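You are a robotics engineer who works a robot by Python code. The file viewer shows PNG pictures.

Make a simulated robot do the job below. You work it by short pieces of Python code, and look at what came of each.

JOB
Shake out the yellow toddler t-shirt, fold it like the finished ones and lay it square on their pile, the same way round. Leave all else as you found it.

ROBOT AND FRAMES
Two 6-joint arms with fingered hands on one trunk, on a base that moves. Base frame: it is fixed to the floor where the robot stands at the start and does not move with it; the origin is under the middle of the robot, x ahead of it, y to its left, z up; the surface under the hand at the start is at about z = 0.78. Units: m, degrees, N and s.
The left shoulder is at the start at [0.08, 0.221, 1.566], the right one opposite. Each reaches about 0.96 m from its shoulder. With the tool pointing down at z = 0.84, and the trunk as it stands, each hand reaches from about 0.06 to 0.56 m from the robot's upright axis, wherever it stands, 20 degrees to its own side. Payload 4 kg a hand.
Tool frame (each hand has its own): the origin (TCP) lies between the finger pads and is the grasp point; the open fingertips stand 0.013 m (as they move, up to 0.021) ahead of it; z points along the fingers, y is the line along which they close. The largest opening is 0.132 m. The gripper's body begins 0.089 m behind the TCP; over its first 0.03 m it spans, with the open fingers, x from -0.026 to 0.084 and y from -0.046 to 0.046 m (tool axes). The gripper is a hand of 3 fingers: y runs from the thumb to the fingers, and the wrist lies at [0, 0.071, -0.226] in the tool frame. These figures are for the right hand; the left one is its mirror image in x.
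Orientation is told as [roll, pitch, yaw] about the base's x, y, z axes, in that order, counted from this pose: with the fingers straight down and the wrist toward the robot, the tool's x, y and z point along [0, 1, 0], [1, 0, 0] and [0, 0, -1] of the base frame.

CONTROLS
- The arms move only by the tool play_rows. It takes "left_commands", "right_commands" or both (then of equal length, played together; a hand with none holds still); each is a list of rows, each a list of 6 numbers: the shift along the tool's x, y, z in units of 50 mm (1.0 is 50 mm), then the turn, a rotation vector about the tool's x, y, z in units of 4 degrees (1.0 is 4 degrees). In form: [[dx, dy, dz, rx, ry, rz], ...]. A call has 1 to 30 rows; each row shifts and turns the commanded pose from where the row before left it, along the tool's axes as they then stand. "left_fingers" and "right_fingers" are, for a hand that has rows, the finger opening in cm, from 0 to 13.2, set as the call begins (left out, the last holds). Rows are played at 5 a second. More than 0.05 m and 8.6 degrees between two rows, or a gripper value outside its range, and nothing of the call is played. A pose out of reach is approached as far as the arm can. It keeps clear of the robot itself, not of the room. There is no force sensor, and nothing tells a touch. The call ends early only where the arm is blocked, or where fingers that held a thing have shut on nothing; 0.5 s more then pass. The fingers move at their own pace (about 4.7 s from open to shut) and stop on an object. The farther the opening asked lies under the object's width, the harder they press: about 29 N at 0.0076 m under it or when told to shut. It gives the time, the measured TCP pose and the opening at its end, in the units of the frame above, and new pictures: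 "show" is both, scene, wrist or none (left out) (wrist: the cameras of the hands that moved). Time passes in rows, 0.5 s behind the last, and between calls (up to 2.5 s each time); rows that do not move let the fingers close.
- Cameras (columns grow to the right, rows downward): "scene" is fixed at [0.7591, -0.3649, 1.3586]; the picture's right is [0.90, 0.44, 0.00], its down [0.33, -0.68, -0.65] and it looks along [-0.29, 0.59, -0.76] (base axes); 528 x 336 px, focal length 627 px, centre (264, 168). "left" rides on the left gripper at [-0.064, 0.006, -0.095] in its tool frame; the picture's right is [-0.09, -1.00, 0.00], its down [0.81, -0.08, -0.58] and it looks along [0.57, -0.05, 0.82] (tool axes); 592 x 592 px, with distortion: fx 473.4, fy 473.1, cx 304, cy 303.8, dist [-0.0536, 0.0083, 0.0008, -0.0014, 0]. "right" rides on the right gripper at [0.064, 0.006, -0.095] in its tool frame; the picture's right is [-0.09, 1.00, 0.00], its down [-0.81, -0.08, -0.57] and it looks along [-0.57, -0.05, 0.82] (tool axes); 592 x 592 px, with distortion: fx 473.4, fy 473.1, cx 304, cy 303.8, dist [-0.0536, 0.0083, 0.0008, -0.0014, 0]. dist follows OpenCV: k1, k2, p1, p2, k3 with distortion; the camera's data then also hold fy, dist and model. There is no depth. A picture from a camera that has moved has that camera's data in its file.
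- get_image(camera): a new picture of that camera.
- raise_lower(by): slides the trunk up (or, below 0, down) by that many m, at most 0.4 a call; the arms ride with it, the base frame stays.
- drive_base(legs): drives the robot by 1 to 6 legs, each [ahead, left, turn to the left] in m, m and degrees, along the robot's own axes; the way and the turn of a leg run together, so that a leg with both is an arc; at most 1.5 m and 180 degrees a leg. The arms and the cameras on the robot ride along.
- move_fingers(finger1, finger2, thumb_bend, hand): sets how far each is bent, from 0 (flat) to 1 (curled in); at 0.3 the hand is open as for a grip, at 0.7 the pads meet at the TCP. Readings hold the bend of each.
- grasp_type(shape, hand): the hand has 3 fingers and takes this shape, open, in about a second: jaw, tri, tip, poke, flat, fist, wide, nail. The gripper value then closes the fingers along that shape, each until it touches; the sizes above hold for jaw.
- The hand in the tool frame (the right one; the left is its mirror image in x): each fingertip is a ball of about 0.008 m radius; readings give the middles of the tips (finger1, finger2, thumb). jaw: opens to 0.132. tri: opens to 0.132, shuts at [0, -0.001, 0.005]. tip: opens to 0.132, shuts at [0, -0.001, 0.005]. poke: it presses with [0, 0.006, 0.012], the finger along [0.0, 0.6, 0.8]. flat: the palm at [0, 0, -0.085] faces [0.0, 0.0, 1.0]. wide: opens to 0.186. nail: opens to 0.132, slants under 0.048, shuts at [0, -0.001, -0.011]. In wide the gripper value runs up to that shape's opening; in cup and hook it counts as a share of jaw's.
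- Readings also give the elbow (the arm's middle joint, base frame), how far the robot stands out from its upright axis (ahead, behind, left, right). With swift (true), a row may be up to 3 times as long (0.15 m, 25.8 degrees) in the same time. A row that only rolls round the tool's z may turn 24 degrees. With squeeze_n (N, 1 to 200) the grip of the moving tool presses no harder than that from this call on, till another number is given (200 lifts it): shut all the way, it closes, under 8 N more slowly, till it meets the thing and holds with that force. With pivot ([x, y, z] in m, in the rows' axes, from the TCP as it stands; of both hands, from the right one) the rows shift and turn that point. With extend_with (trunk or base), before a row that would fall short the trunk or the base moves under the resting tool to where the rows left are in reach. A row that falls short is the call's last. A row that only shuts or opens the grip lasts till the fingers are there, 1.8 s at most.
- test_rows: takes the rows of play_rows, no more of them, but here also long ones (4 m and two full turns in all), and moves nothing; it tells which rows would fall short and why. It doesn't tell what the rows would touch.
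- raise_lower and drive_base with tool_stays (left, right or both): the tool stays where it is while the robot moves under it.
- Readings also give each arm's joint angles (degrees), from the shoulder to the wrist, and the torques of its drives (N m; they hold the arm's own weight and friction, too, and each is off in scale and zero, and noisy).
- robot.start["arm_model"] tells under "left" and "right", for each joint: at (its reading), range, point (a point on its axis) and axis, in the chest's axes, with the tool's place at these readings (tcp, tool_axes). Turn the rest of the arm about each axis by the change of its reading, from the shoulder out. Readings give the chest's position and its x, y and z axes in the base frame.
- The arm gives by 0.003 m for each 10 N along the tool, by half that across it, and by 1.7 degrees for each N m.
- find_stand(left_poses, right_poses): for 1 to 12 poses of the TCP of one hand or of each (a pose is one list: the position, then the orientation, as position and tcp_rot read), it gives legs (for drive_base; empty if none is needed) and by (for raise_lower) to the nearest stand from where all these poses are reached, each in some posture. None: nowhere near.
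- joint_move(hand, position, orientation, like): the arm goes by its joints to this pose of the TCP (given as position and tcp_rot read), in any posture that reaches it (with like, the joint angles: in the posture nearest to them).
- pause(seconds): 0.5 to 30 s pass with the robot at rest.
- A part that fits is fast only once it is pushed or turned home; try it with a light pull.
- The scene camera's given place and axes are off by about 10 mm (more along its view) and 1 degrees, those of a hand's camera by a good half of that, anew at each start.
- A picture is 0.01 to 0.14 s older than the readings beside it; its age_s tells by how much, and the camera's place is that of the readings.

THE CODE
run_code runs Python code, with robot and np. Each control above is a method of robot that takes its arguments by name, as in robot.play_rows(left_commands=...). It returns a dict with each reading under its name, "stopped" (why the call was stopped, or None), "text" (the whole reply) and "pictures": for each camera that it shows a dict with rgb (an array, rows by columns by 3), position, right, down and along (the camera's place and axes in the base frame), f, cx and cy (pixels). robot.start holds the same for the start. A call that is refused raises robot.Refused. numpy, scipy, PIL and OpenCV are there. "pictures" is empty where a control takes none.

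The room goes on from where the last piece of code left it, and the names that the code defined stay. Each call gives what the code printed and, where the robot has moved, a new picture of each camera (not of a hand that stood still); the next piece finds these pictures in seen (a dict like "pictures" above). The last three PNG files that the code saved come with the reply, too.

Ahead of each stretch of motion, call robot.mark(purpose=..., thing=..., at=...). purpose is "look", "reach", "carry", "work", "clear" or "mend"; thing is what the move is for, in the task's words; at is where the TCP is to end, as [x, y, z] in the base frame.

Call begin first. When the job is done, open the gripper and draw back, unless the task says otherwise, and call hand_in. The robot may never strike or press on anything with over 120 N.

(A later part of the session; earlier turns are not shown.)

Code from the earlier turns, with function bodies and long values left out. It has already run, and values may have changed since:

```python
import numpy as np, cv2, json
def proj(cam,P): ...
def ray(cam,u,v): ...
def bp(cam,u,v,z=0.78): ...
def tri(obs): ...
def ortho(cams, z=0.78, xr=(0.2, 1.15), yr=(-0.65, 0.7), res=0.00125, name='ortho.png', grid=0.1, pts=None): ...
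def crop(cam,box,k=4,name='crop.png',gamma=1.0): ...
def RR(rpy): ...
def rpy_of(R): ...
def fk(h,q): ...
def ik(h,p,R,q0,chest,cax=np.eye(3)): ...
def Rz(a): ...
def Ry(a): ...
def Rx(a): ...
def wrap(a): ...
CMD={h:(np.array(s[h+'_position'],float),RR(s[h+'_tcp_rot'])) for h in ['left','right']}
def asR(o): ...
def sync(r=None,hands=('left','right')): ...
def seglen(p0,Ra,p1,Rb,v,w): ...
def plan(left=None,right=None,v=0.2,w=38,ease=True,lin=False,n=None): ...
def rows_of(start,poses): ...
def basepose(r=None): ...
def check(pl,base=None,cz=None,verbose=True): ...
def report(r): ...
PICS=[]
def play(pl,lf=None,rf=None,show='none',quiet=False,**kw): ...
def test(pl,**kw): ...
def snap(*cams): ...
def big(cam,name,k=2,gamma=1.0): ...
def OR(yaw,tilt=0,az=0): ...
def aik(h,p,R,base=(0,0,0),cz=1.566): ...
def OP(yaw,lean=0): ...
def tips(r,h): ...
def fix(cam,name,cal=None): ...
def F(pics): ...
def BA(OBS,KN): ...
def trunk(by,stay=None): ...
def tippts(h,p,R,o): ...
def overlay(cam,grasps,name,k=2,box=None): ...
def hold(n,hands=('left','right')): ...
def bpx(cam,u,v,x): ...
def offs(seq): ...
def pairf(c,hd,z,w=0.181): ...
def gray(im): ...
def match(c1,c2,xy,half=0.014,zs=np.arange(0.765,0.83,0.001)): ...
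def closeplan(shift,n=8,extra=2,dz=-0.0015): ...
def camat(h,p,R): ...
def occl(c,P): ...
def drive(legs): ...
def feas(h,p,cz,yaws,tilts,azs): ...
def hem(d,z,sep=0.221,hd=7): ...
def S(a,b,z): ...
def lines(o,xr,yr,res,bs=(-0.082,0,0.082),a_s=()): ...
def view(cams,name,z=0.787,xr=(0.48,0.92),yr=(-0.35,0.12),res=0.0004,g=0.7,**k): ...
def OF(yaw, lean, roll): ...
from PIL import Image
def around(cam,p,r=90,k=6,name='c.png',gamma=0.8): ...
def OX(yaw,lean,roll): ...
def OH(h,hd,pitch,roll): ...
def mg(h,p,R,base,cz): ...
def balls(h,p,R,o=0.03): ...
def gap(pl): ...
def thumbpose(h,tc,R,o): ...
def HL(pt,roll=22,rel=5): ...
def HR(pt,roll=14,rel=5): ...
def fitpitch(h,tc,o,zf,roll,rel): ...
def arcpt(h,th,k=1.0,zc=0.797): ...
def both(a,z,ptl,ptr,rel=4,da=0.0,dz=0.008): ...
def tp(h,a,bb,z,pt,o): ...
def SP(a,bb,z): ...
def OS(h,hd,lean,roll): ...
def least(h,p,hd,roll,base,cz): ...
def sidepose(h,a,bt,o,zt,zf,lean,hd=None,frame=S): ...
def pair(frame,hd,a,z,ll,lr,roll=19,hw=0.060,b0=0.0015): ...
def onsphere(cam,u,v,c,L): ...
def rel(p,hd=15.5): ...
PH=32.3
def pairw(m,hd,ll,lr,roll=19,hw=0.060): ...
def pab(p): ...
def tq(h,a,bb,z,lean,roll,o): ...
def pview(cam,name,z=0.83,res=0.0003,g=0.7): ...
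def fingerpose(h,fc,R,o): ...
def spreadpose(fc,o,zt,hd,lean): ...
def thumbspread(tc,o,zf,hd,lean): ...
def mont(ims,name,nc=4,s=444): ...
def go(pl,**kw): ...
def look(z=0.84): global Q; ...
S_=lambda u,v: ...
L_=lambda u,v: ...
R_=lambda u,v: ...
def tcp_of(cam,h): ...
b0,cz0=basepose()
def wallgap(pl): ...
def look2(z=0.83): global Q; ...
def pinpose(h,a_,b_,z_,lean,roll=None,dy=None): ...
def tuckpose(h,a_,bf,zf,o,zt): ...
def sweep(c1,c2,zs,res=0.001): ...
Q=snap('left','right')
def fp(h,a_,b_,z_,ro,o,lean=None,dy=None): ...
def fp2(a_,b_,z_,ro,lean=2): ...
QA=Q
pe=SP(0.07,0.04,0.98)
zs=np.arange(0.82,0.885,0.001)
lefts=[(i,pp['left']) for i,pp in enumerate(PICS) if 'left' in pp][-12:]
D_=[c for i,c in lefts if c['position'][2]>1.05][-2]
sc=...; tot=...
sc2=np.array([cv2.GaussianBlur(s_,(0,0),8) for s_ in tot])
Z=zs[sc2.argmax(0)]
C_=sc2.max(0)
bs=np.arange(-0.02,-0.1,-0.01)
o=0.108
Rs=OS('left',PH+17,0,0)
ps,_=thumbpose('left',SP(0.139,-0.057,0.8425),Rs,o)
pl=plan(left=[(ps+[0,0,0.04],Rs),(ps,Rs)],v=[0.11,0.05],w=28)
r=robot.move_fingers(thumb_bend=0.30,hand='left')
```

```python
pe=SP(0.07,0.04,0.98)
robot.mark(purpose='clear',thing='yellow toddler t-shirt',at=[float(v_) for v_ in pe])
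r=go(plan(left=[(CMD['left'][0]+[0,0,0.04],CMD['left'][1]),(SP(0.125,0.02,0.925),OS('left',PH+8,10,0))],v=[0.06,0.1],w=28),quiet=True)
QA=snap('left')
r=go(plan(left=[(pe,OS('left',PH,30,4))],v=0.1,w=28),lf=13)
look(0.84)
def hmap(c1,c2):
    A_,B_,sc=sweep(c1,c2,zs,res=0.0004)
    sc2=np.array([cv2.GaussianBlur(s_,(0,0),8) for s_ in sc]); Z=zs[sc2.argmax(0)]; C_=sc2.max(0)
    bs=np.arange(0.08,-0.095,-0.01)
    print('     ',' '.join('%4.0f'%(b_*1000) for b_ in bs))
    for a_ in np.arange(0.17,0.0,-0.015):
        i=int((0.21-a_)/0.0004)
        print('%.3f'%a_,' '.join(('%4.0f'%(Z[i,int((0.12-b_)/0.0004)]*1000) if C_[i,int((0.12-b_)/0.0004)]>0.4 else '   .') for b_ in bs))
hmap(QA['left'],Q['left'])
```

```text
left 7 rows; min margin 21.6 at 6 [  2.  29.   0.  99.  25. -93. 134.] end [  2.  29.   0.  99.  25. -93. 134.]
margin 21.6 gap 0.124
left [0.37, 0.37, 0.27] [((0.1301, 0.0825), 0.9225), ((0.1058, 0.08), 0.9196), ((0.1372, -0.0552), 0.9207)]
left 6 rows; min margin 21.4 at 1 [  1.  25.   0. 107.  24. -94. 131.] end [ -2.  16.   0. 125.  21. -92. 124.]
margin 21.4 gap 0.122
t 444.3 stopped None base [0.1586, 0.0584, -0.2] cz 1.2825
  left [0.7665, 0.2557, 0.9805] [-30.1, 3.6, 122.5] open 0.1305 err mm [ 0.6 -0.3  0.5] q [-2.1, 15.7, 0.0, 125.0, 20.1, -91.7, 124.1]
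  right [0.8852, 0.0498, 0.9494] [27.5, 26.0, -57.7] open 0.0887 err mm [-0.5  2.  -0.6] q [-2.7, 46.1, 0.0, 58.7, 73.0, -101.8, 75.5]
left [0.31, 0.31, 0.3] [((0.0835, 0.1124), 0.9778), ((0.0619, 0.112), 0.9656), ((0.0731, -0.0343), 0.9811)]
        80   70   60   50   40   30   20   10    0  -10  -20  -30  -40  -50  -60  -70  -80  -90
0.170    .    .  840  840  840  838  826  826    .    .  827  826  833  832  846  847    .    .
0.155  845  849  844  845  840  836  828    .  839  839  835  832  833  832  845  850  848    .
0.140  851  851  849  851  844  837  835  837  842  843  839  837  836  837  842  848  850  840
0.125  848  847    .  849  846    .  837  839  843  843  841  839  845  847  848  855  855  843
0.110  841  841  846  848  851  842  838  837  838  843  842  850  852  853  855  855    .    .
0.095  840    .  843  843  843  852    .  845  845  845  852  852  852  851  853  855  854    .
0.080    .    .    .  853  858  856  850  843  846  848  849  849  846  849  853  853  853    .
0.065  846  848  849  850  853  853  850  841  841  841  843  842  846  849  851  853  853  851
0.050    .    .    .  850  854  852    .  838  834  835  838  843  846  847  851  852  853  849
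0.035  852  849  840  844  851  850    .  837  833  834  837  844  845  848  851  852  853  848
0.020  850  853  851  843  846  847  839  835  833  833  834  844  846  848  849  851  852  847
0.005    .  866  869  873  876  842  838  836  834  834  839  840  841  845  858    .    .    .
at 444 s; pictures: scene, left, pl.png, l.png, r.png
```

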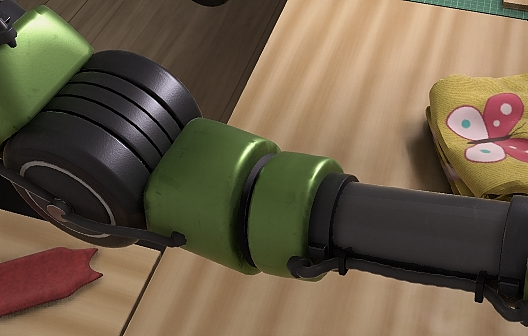

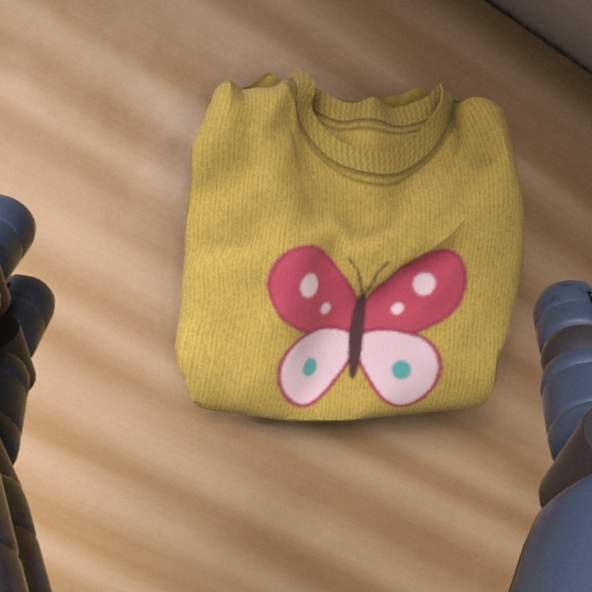

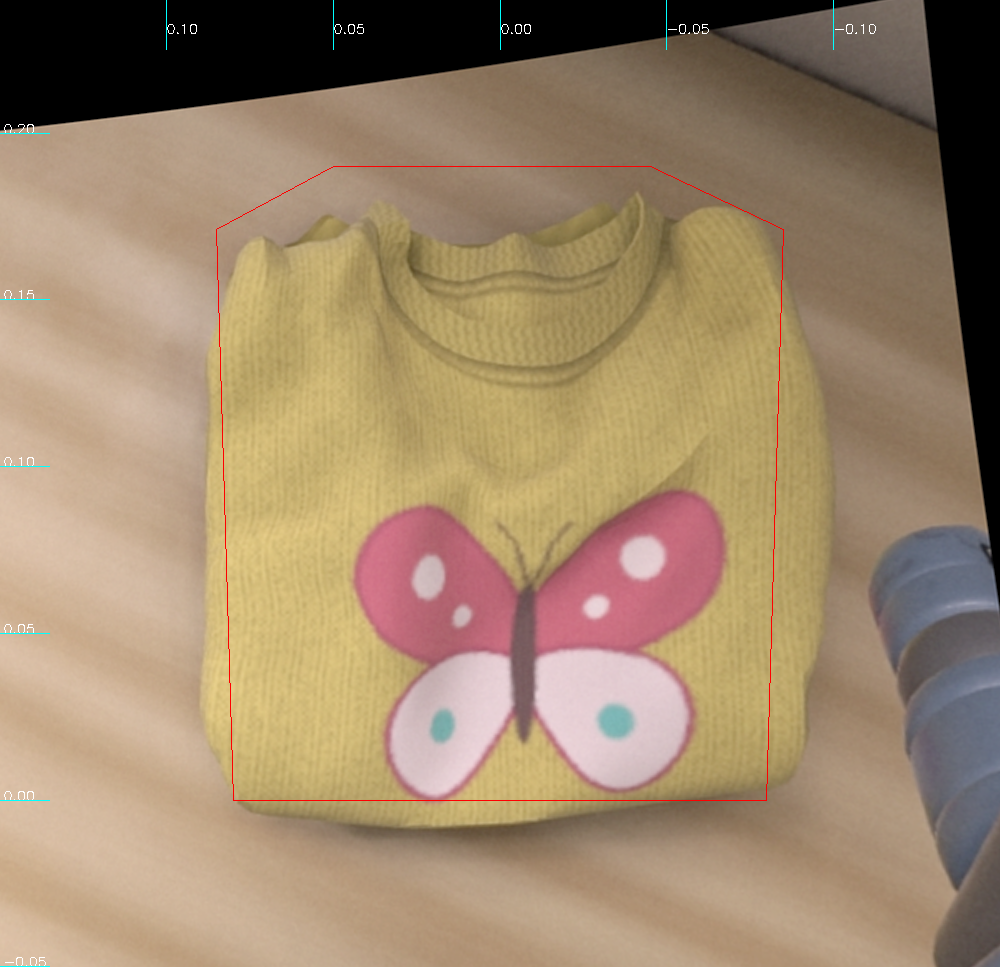

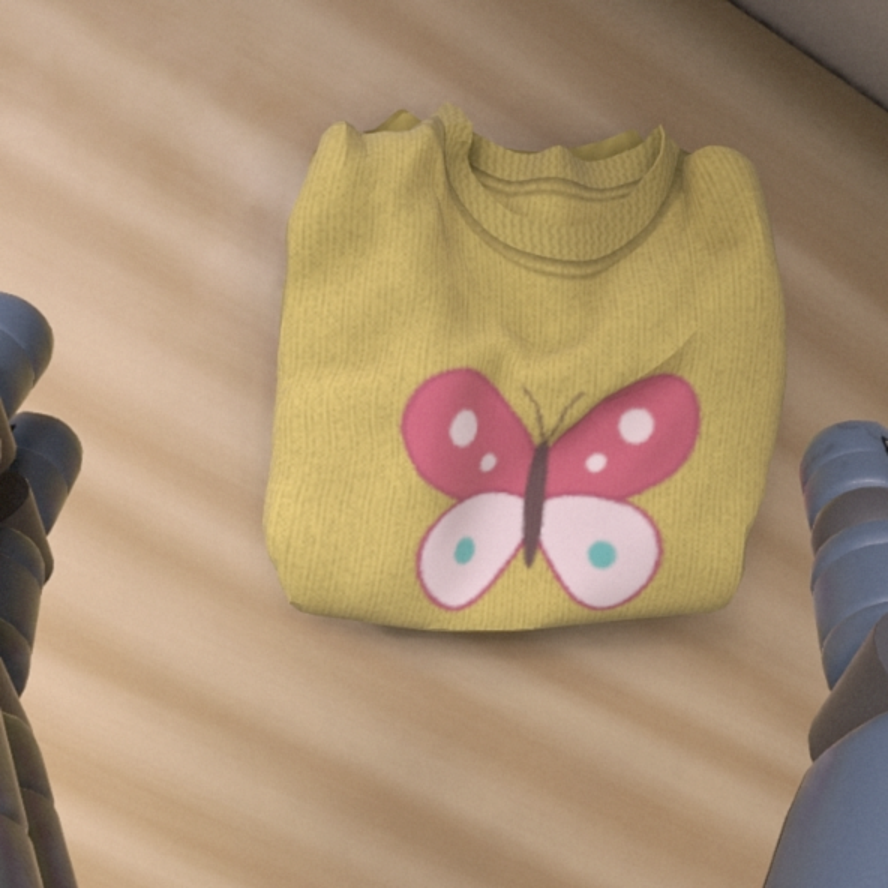

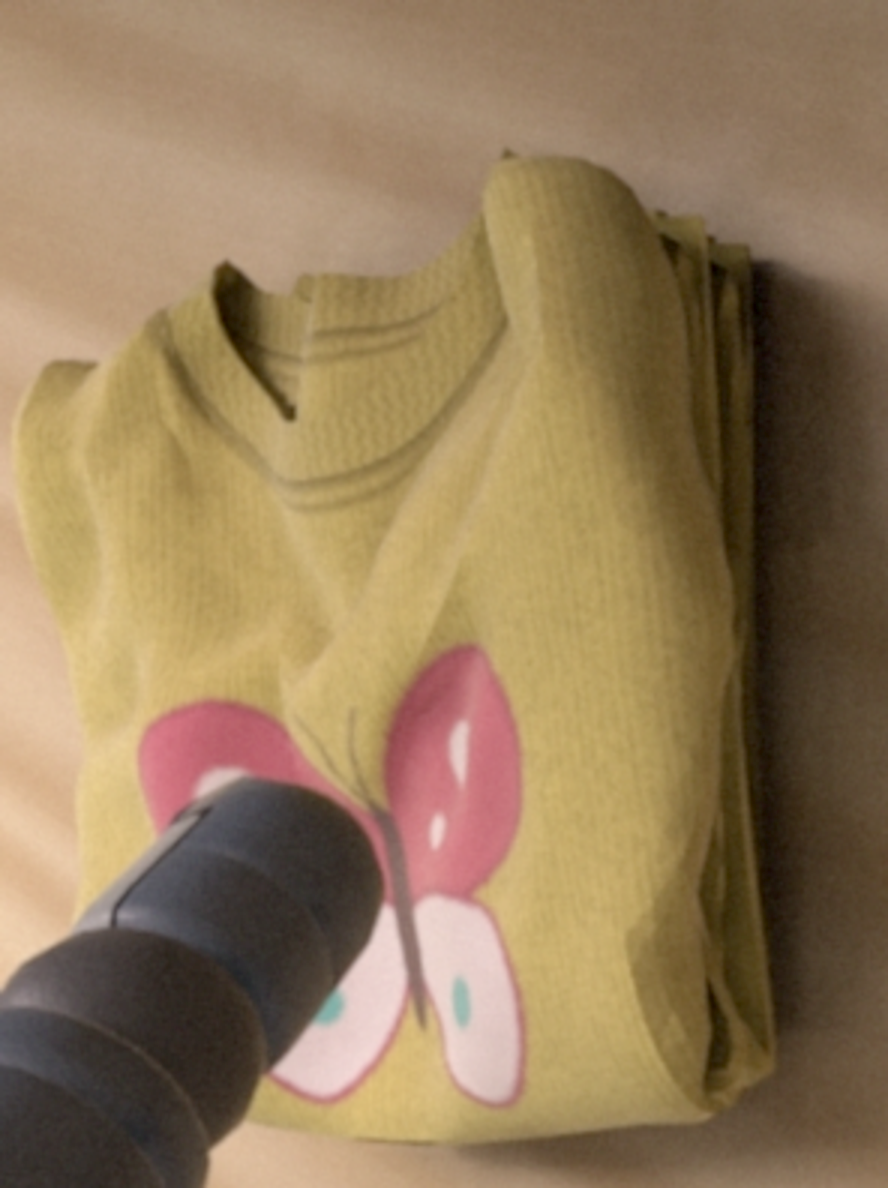

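```python
FCR=np.array([0,0.0735,0.005])
def fpr(a_,b_,z_,ro=18,lean=8,dy=-14):
    Rm=OS('right',PH+dy,lean,ro); return SP(a_,b_,z_)-Rm@FCR,Rm
for dy in (-8,-14,-20):
    print(dy,[[round(mg('right',*fpr(0.085,b_,z_,18,le,dy),b0,cz0),1) for b_,z_ in ((-0.118,0.834),(-0.066,0.833),(-0.06,0.885))] for le in (4,8,12,16)])
print([(tuple(map(float,pab(t))),round(float(t[2]),4)) for t in tippts('right',*fpr(0.085,-0.066,0.833),0.13)])
print([(a_,b_,round(mg('left',SP(a_,b_,z_),OS('left',PH,30,ro),b0,cz0),1)) for a_,b_,z_,ro in ((0.06,0.17,0.98,16),(0.05,0.2,0.97,22))])
```

```text
-8 [[25.7, 27.4, 22.9], [25.7, 28.2, 24.2], [26.8, 29.7, 25.9], [28.5, 31.6, 27.9]]
-14 [[29.2, 31.4, 27.1], [30.0, 32.6, 28.6], [31.4, 34.4, 30.5], [33.4, 36.5, 32.6]]
-20 [[33.2, 35.6, 31.4], [34.4, 37.2, 33.0], [36.1, 39.1, 35.0], [38.3, 41.4, 37.2]]
[((0.0965, -0.0689), 0.8347), ((0.0737, -0.0622), 0.8316), ((0.1186, 0.0691), 0.8787)]
[(0.06, 0.17, 10.9), (0.05, 0.2, 10.4)]
at 444 s; pictures: none, as the robot has not moved
```

```python
fr=lambda a_,b_,z_: fpr(a_,b_,z_,18,5,-8)
LE=(SP(0.075,0.19,0.975),OS('left',PH,28,20))
p1=plan(left=[LE],right=[fr(0.085,-0.135,0.880)],v=0.12,w=28)
sv=dict(CMD); CMD['left'],CMD['right']=p1['left'][-1],p1['right'][-1]
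seq=[(-0.125,0.862),(-0.120,0.843),(-0.116,0.833),(-0.107,0.832),(-0.096,0.832),(-0.085,0.8325),(-0.074,0.833),(-0.067,0.8335),(-0.067,0.8335),(-0.075,0.833),(-0.091,0.833),(-0.106,0.834),(-0.115,0.842),(-0.118,0.862),(-0.114,0.882)]
CMD.update(sv)
pl={'left':p1['left']+[LE]*len(seq),'right':p1['right']+[fr(0.085,b_,z_) for b_,z_ in seq]}
print(len(pl['right']),check(pl),gap(pl).min(),wallgap(pl))
# clearance of the wide-open right thumb from the left hand
print(min(np.linalg.norm(c1-c2)-r1-r2 for (pL_,RL2),(pR_,RR2) in zip(pl['left'],pl['right']) for c1,r1 in balls('left',pL_,RL2,0.13) for c2,r2 in balls('right',pR_,RR2,0.13)))
```

```text
left 23 rows; min margin 14.6 at 5 [ 22.   7.   0. 132.  47. -91. 116.] end [ 30.   6.   0. 132.  55. -92. 114.]
right 23 rows; min margin 13.7 at 0 [  -4.   47.    0.   58.   72. -101.   76.] end [-20.  55.   0.  43.  58. -94.  91.]
23 13.749110594015505 0.128 0.089
0.08031595076384629
at 444 s; pictures: none, as the robot has not moved
```

```python
k=len(p1['left'])
robot.mark(purpose='work',thing='yellow toddler t-shirt',at=[float(v_) for v_ in fr(0.085,-0.067,0.8335)[0]])
r=go(pl,rf=13)
look2(0.84)
```

```text
left 23 rows; min margin 14.6 at 5 [ 22.   7.   0. 132.  47. -91. 116.] end [ 30.   6.   0. 132.  55. -92. 114.]
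right 23 rows; min margin 13.7 at 0 [  -4.   47.    0.   58.   72. -101.   76.] end [-20.  55.   0.  43.  58. -94.  91.]
margin 13.7 gap 0.128
t 449.6 stopped None base [0.1586, 0.0584, -0.2] cz 1.2825
  left [0.6903, 0.3858, 0.9751] [-28.1, 19.8, 122.3] open 0.1305 err mm [0.4 0.3 0.1] q [29.5, 5.1, 0.0, 132.7, 54.6, -92.1, 113.5]
  right [0.8315, 0.1982, 0.9085] [4.6, 18.0, -65.5] open 0.1299 err mm [-0.8  2.2 -0.9] q [-19.9, 54.1, 0.0, 43.8, 58.5, -94.5, 91.1]
left [0.31, 0.31, 0.3] [((0.0889, 0.2592), 0.9517), ((0.0669, 0.2557), 0.9408), ((0.0778, 0.1194), 0.9962)]
right [0.31, 0.31, 0.31] [((0.0975, -0.1126), 0.8821), ((0.0735, -0.1091), 0.8801), ((0.1044, 0.0268), 0.9279)]
at 450 s; pictures: scene, right, left, m.png, cmp.png
```

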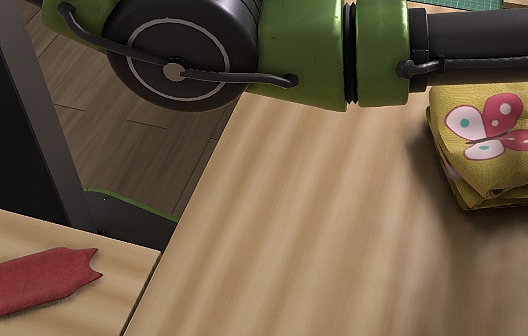

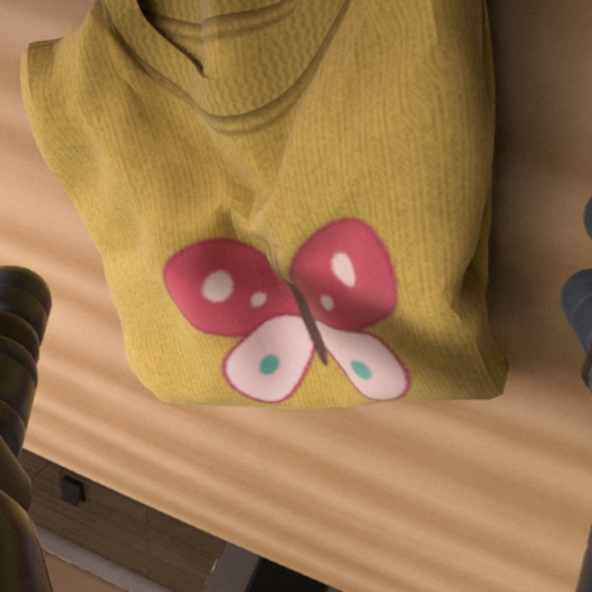

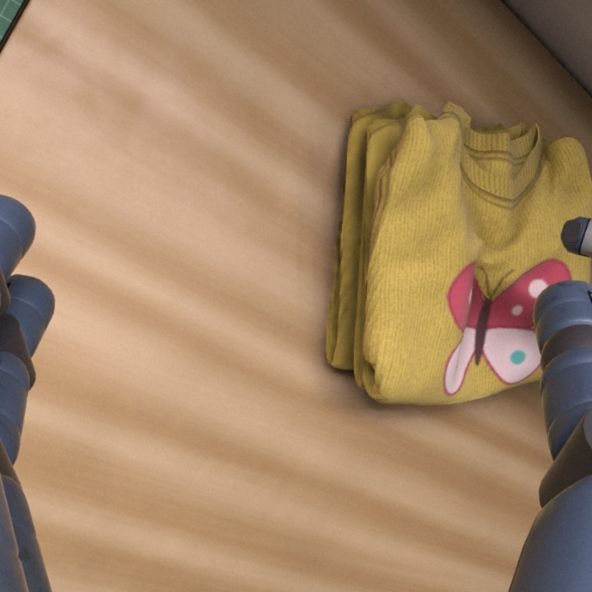

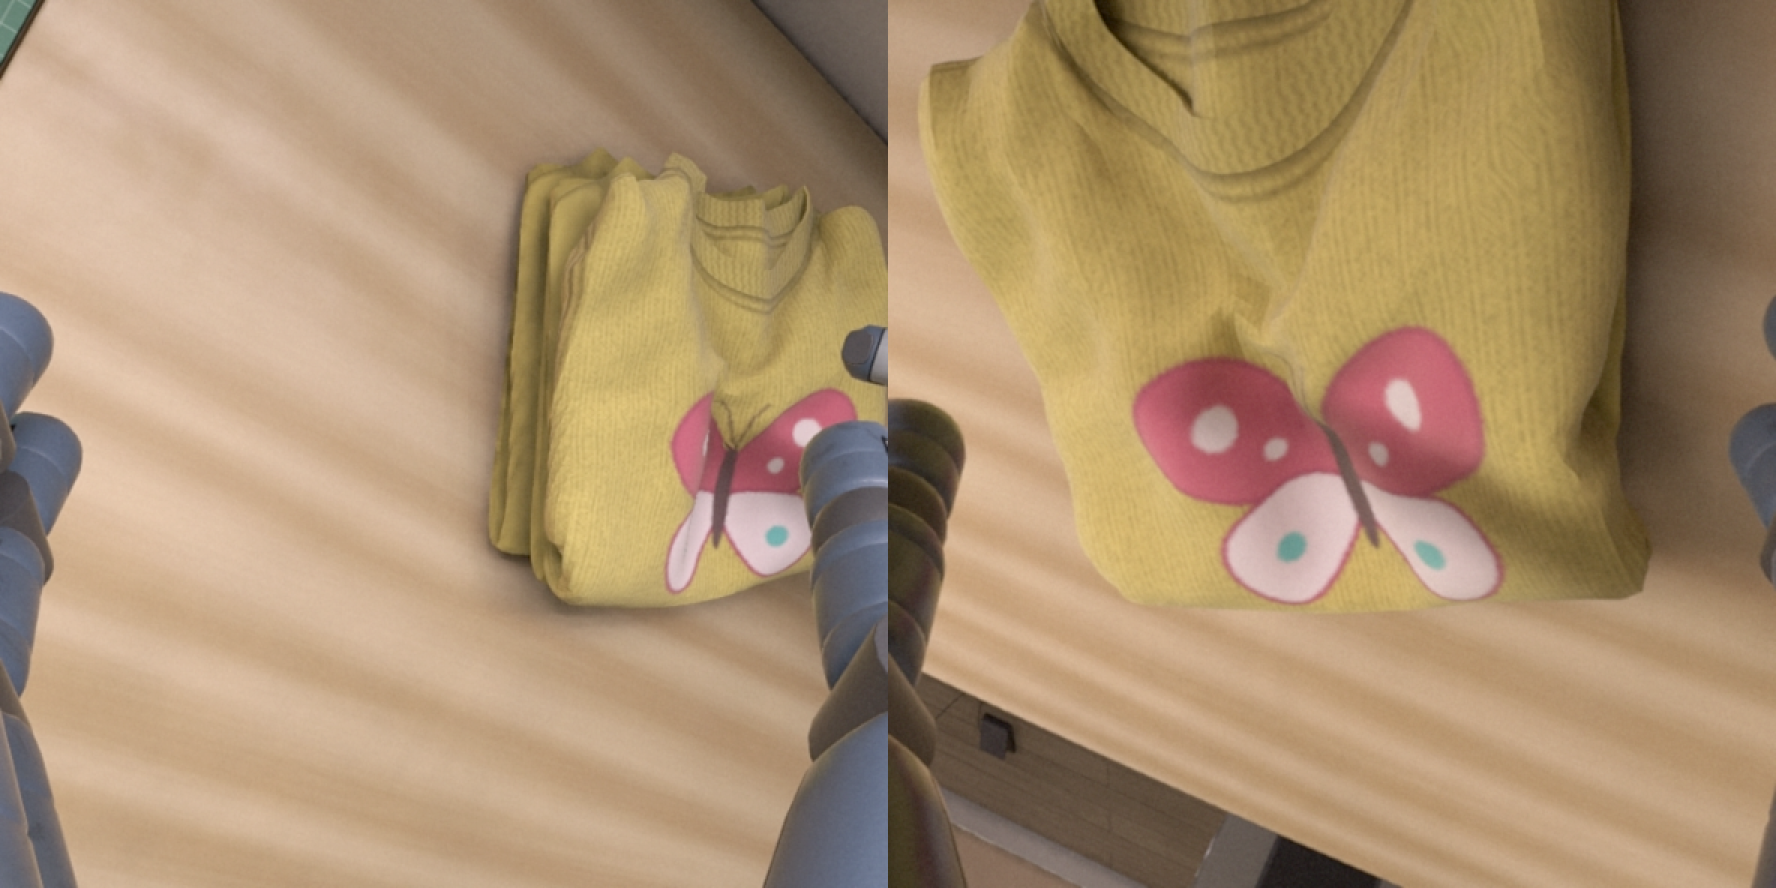

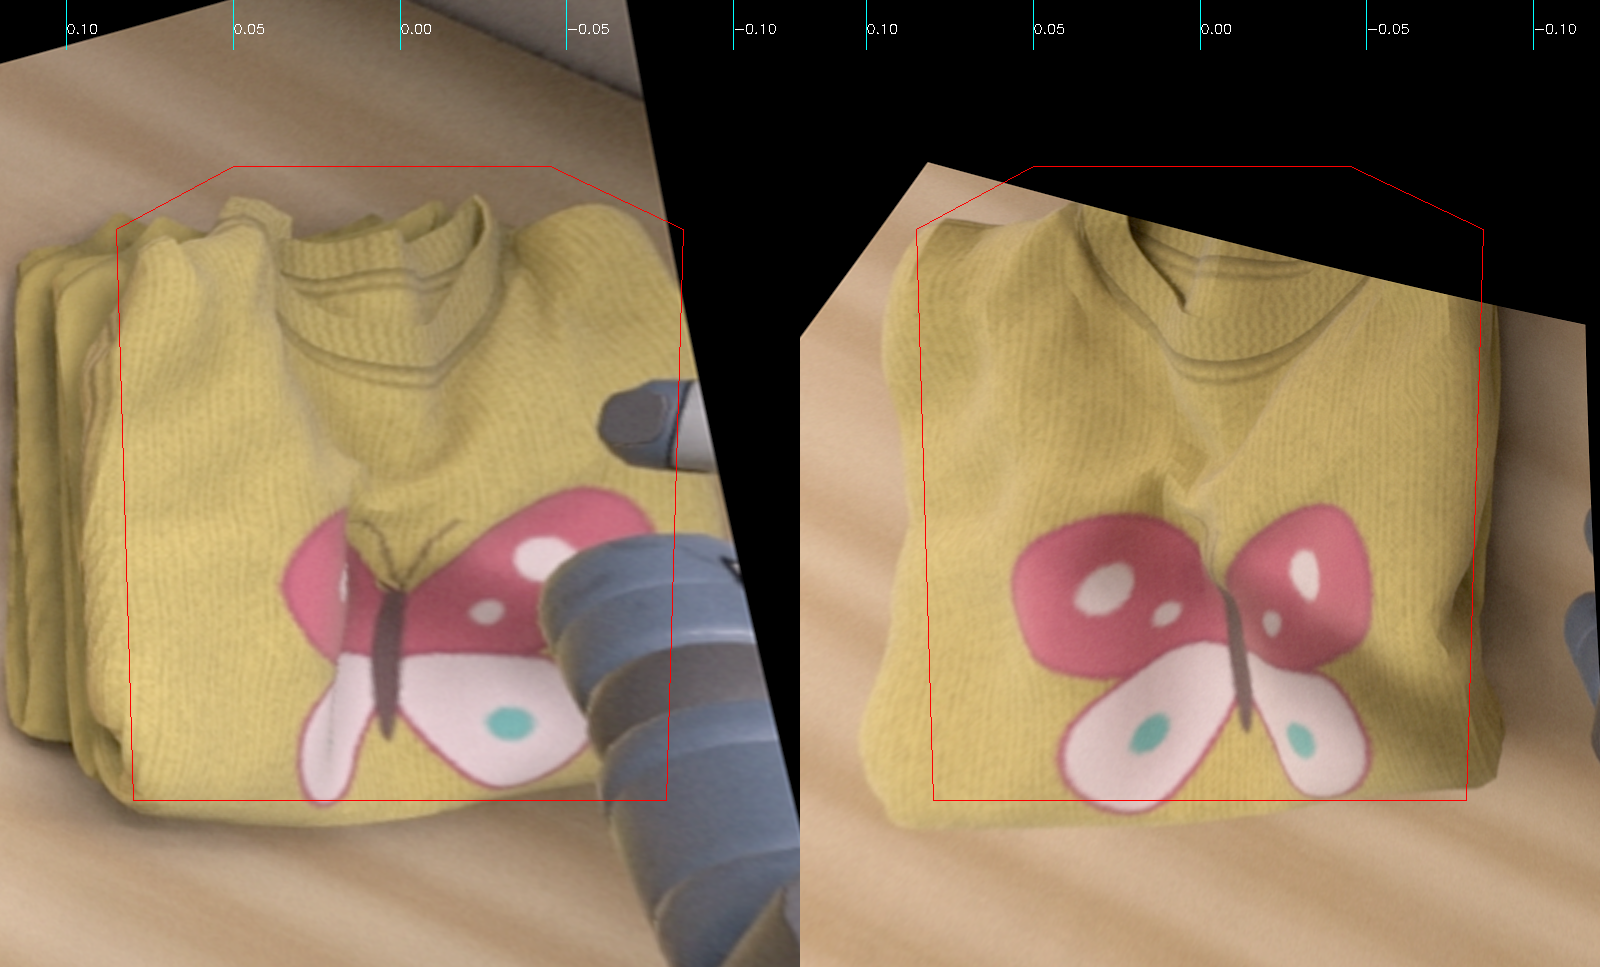

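```python
seq=[(-0.100,0.886),(-0.078,0.886),(-0.064,0.881),(-0.062,0.868),(-0.062,0.855),(-0.062,0.845),(-0.062,0.841),(-0.062,0.841),(-0.062,0.841),(-0.062,0.847),(-0.062,0.860),(-0.062,0.876),(-0.064,0.890)]
pl={'right':[fr(0.087,b_,z_) for b_,z_ in seq]}
print(min(np.linalg.norm(c1-c2)-r1-r2 for (pR_,RR2) in pl['right'] for c1,r1 in balls('left',*CMD['left'],0.13) for c2,r2 in balls('right',pR_,RR2,0.13)))
robot.mark(purpose='work',thing='yellow toddler t-shirt',at=[float(v_) for v_ in fr(0.087,-0.062,0.841)[0]])
r=go(pl)
QA=snap('right')
pe=SP(0.07,-0.07,0.985)
robot.mark(purpose='clear',thing='yellow toddler t-shirt',at=[float(v_) for v_ in pe])
r=go(plan(right=[(pe,OS('right',PH-4,30,12))],v=0.12,w=30))
look2(0.84)
hmap(QA['right'],Q['right'])
```

```text
0.06322626520717604
right 13 rows; min margin 21.5 at 0 [-21.  54.   0.  44.  58. -94.  92.] end [-24.  53.   0.  48.  58. -92.  96.]
margin 21.5 gap 0.097
t 453.3 stopped None base [0.1586, 0.0584, -0.2] cz 1.2825
  left [0.6903, 0.3858, 0.9752] [-28.1, 19.8, 122.3] open 0.1305 err mm [0.4 0.3 0.2] q [29.5, 5.1, 0.0, 132.7, 54.6, -92.1, 113.6]
  right [0.8062, 0.2416, 0.9167] [4.6, 18.0, -65.5] open 0.1299 err mm [-1.1  2.3 -0.7] q [-24.2, 52.3, 0.0, 48.7, 58.1, -92.5, 96.0]
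right [0.31, 0.31, 0.31] [((0.0993, -0.0624), 0.8903), ((0.0753, -0.0589), 0.8883), ((0.1062, 0.077), 0.9361)]
right 6 rows; min margin 20.3 at 3 [-20.  41.   0.  77.  56. -95.  94.] end [-18.  38.   0.  85.  56. -95.  91.]
margin 20.3 gap 0.099
t 454.9 stopped None base [0.1586, 0.0584, -0.2] cz 1.2825
  left [0.6903, 0.3856, 0.9753] [-28.1, 19.8, 122.3] open 0.1305 err mm [0.4 0.1 0.3] q [29.5, 5.1, 0.0, 132.6, 54.6, -92.1, 113.5]
  right [0.8232, 0.1642, 0.985] [29.5, 12.3, -61.5] open 0.1299 err mm [-1.4  1.2  0. ] q [-18.2, 37.4, 0.0, 85.8, 55.9, -95.0, 91.7]
right [0.31, 0.31, 0.31] [((0.0775, -0.1401), 0.9708), ((0.0565, -0.1365), 0.959), ((0.0758, 0.0044), 0.9976)]
        80   70   60   50   40   30   20   10    0  -10  -20  -30  -40  -50  -60  -70  -80  -90
0.170    .    .    .    .    .    .    .    .    .    .    .    .    .    .    .    .    .    .
0.155    .    .    .  882  863  822    .    .  832  836  856    .    .    .    .    .    .    .
0.140  882    .    .    .    .  820  824    .    .    .    .  842  843    .    .    .    .    .
0.125    .    .    .    .    .    .    .    .  846  847  845    .    .  833    .    .    .    .
0.110    .    .    .    .    .    .    .    .    .    .  857    .    .    .    .    .    .    .
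0.095    .    .    .    .    .    .  854  851    .    .    .  858  857  853    .    .    .    .
0.080    .    .  881    .  865  864  855  835    .    .  857  857  853  853  855    .    .    .
0.065    .    .  884    .    .    .  853    .    .    .  853  852  854  851  850    .    .    .
0.050  864  873  879  839  849  853  851  841    .  849    .  853  852  850    .    .    .    .
0.035  877    .    .    .    .  856  854    .  835  846  848  850  850  861    .    .    .    .
0.020  869    .    .    .    .    .    .  842  838  838  826    .    .  854    .    .    .    .
0.005    .    .  864    .  841  843  842  842  840    .  820    .  844    .    .    .    .    .
at 455 s; pictures: scene, right, m.png, cmp.png
```

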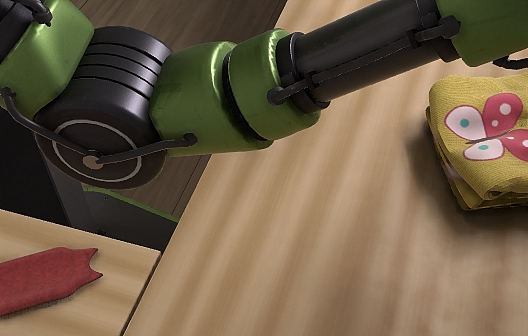

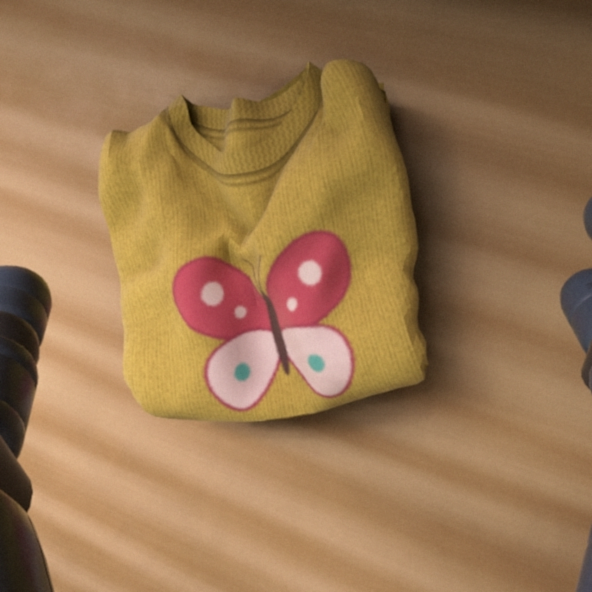

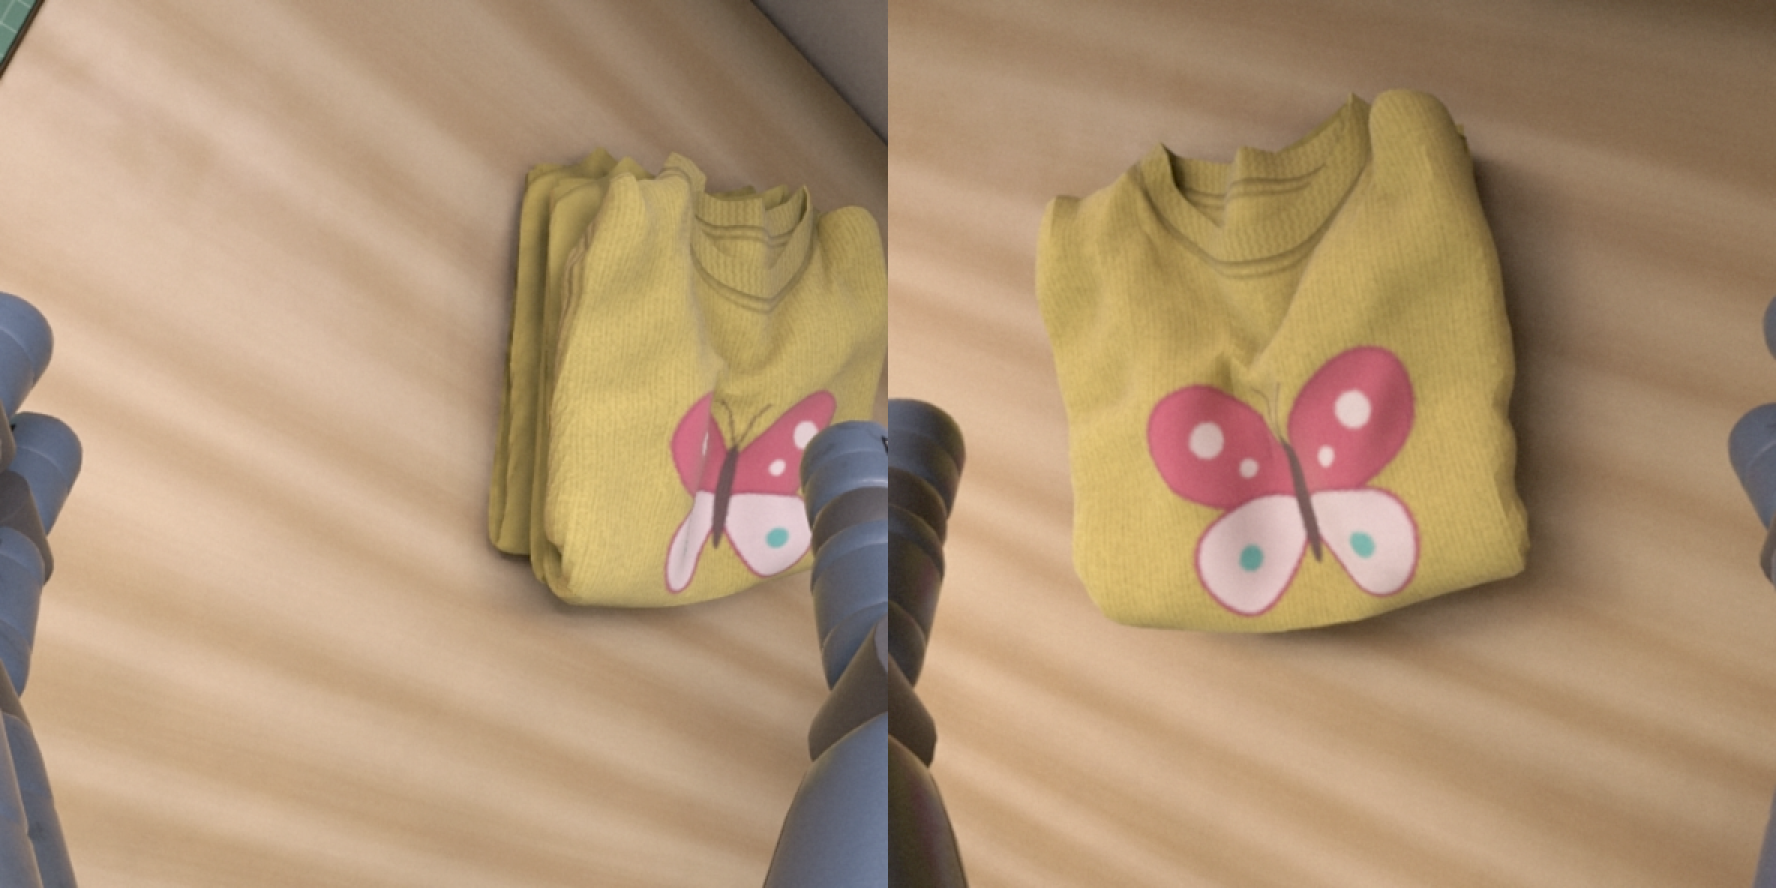

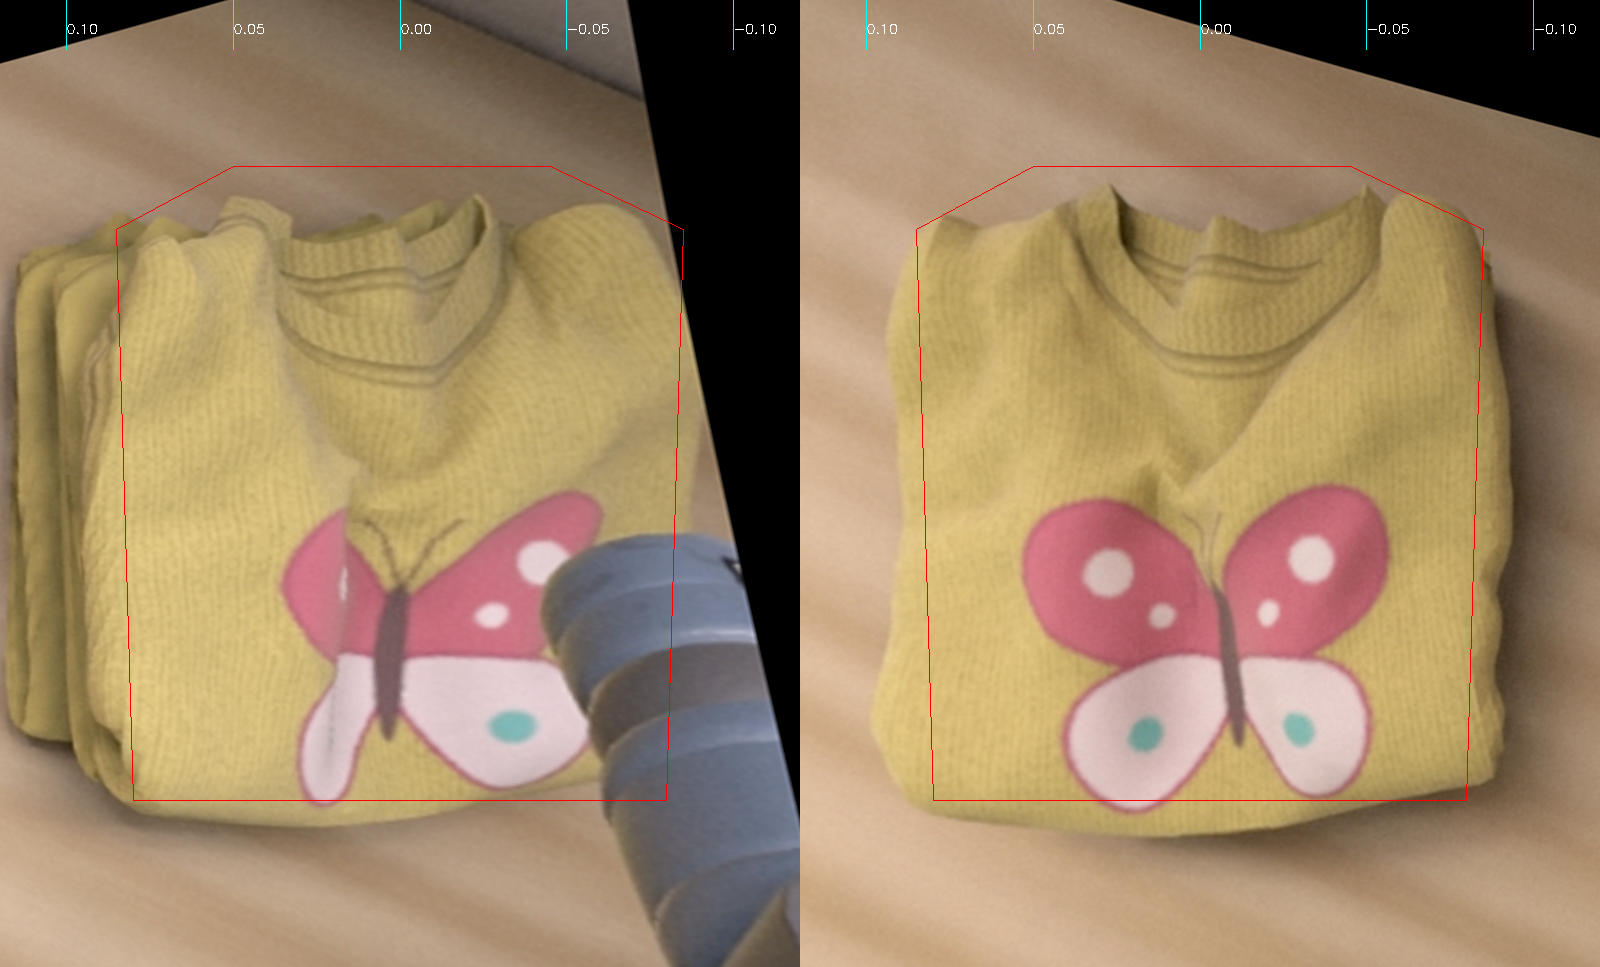

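```python
pr_=SP(-0.02,-0.21,1.02); pl_=SP(0.06,0.21,1.03)
pl=plan(left=[(pl_,OS('left',PH-6,24,18))],right=[(pr_,OS('right',PH-14,32,16))],v=0.14,w=28)
robot.mark(purpose='clear',thing='yellow toddler t-shirt',at=[float(v_) for v_ in pr_])
r=go(pl)
Q=snap()
mont([Q['left']['rgb'],Q['right']['rgb']],'m.png',2,888)
Image.fromarray(np.vstack([PICS[0]['scene']['rgb'],Q['scene']['rgb']])).resize((1056,1344)).save('sc.png')
```

```text
left 8 rows; min margin 7.6 at 7 [  34.   16.    0.  134.   64. -107.  123.] end [  34.   16.    0.  134.   64. -107.  123.]
right 8 rows; min margin 14.0 at 7 [  -1.   32.    0.  100.   64. -101.   97.] end [  -1.   32.    0.  100.   64. -101.   97.]
margin 7.6 gap 0.156
t 457.1 stopped None base [0.1586, 0.0584, -0.2] cz 1.2825
  left [0.667, 0.3938, 1.0306] [-24.0, 17.8, 116.7] open 0.1305 err mm [ 0.4 -0.6  0.6] q [33.8, 15.3, 0.0, 134.3, 64.1, -107.3, 122.8]
  right [0.8234, -0.0015, 1.0201] [31.8, 16.1, -71.4] open 0.1299 err mm [0.  1.9 0.1] q [-0.9, 31.8, 0.0, 100.6, 64.3, -101.3, 97.3]
left [0.31, 0.31, 0.3] [((0.0803, 0.2773), 1.0087), ((0.0574, 0.2769), 0.9992), ((0.0551, 0.1381), 1.049)]
right [0.31, 0.31, 0.31] [((-0.0232, -0.2796), 1.0017), ((-0.0425, -0.2716), 0.9893), ((-0.0003, -0.139), 1.0376)]
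at 457 s; pictures: scene, right, left, m.png, sc.png
```

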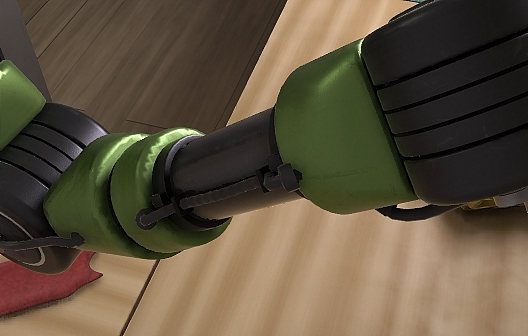

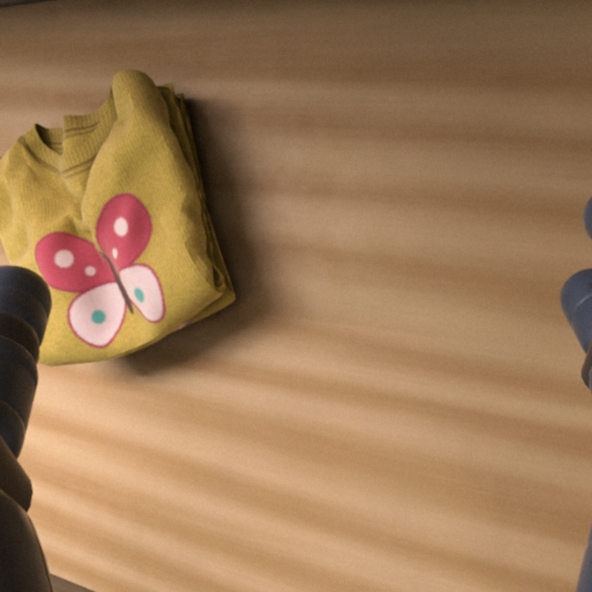

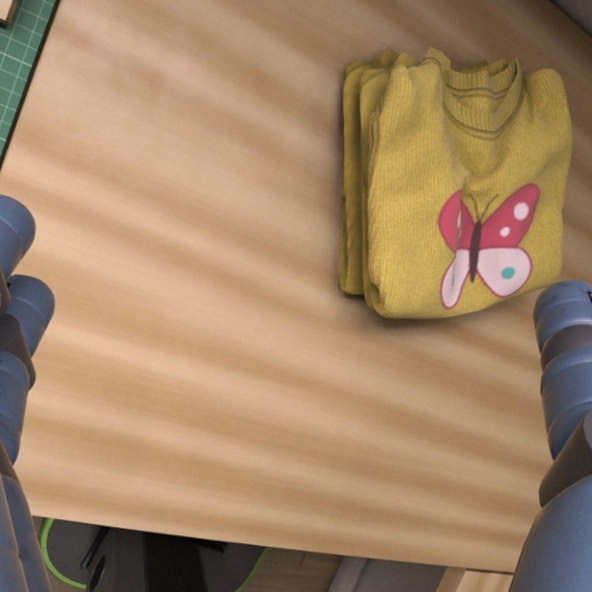

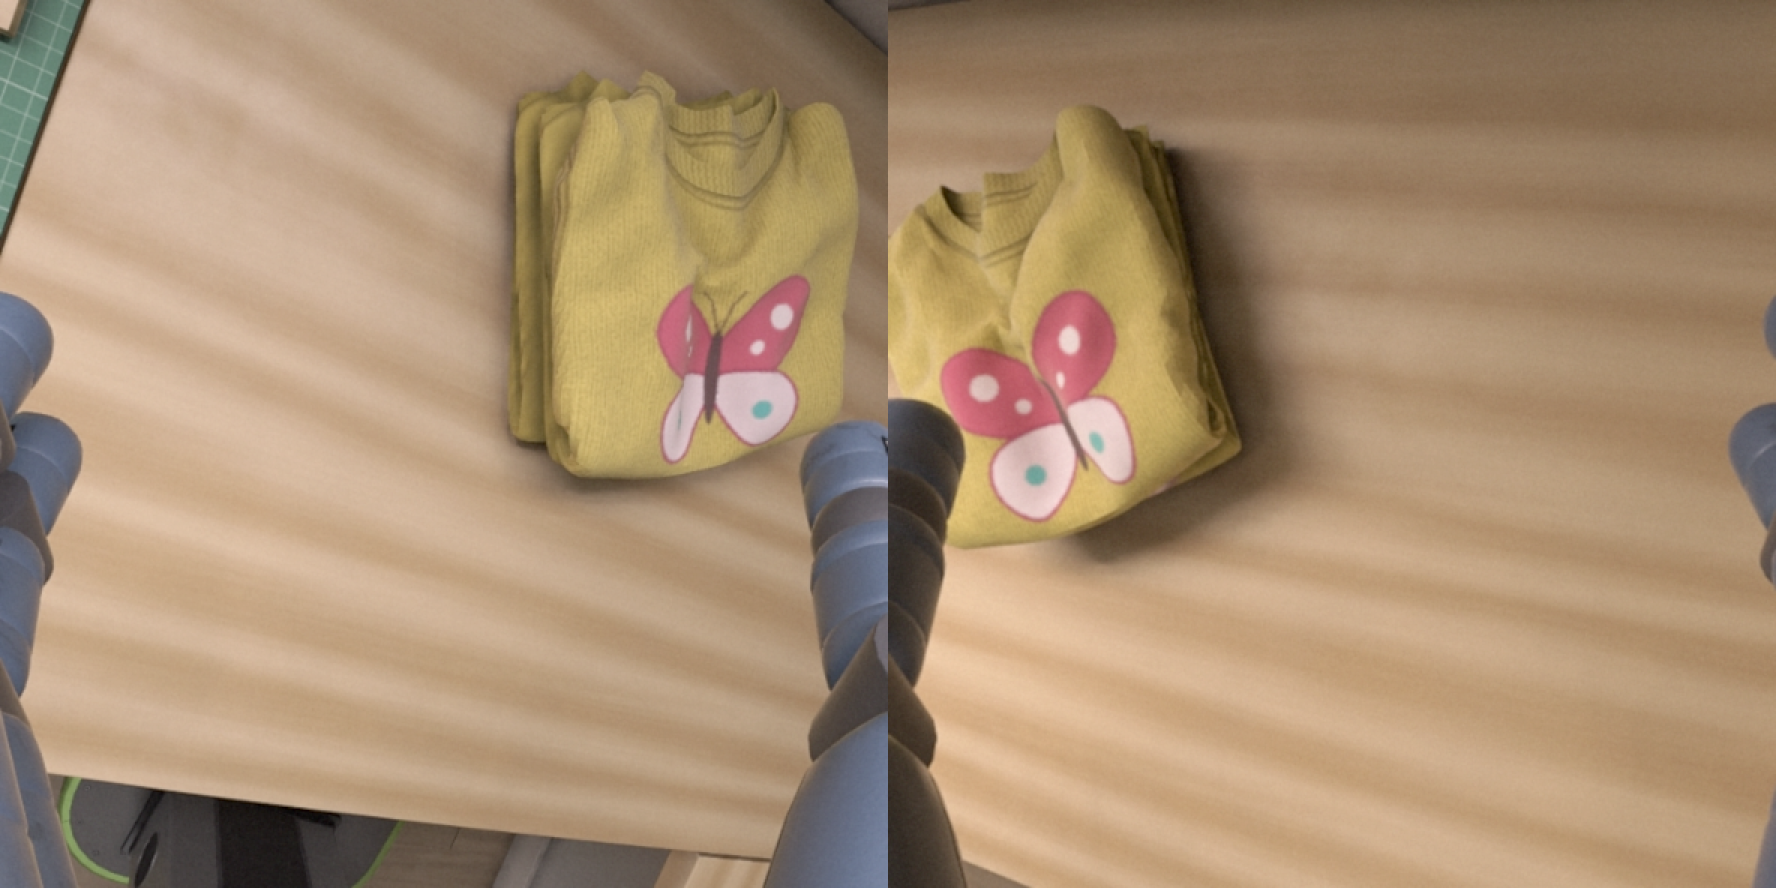

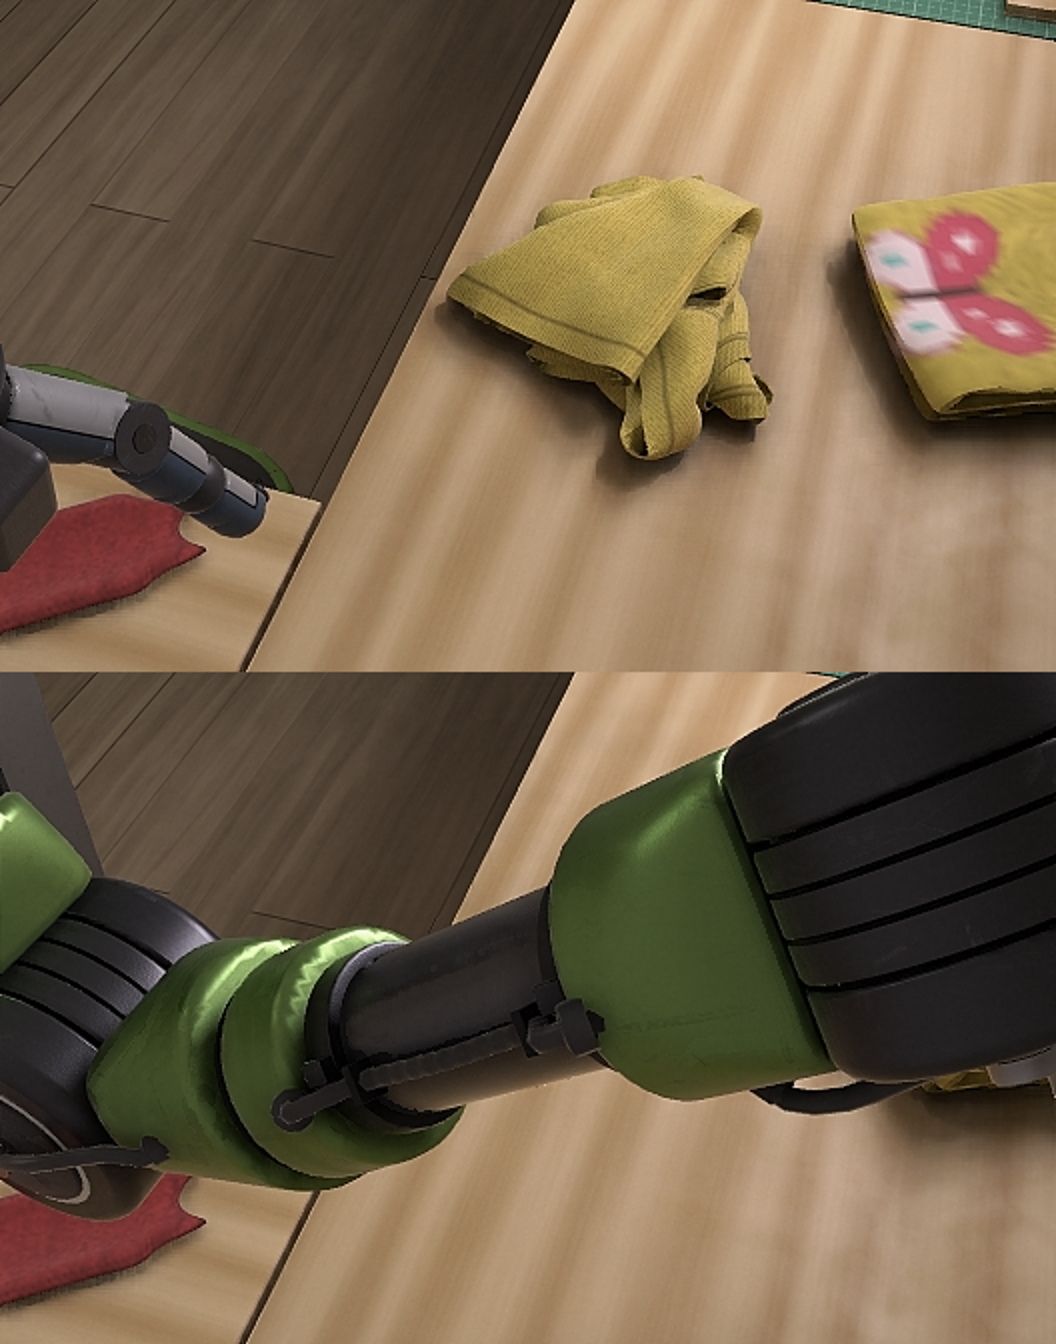

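Request:
hand_in()

```text
Handed in.
```

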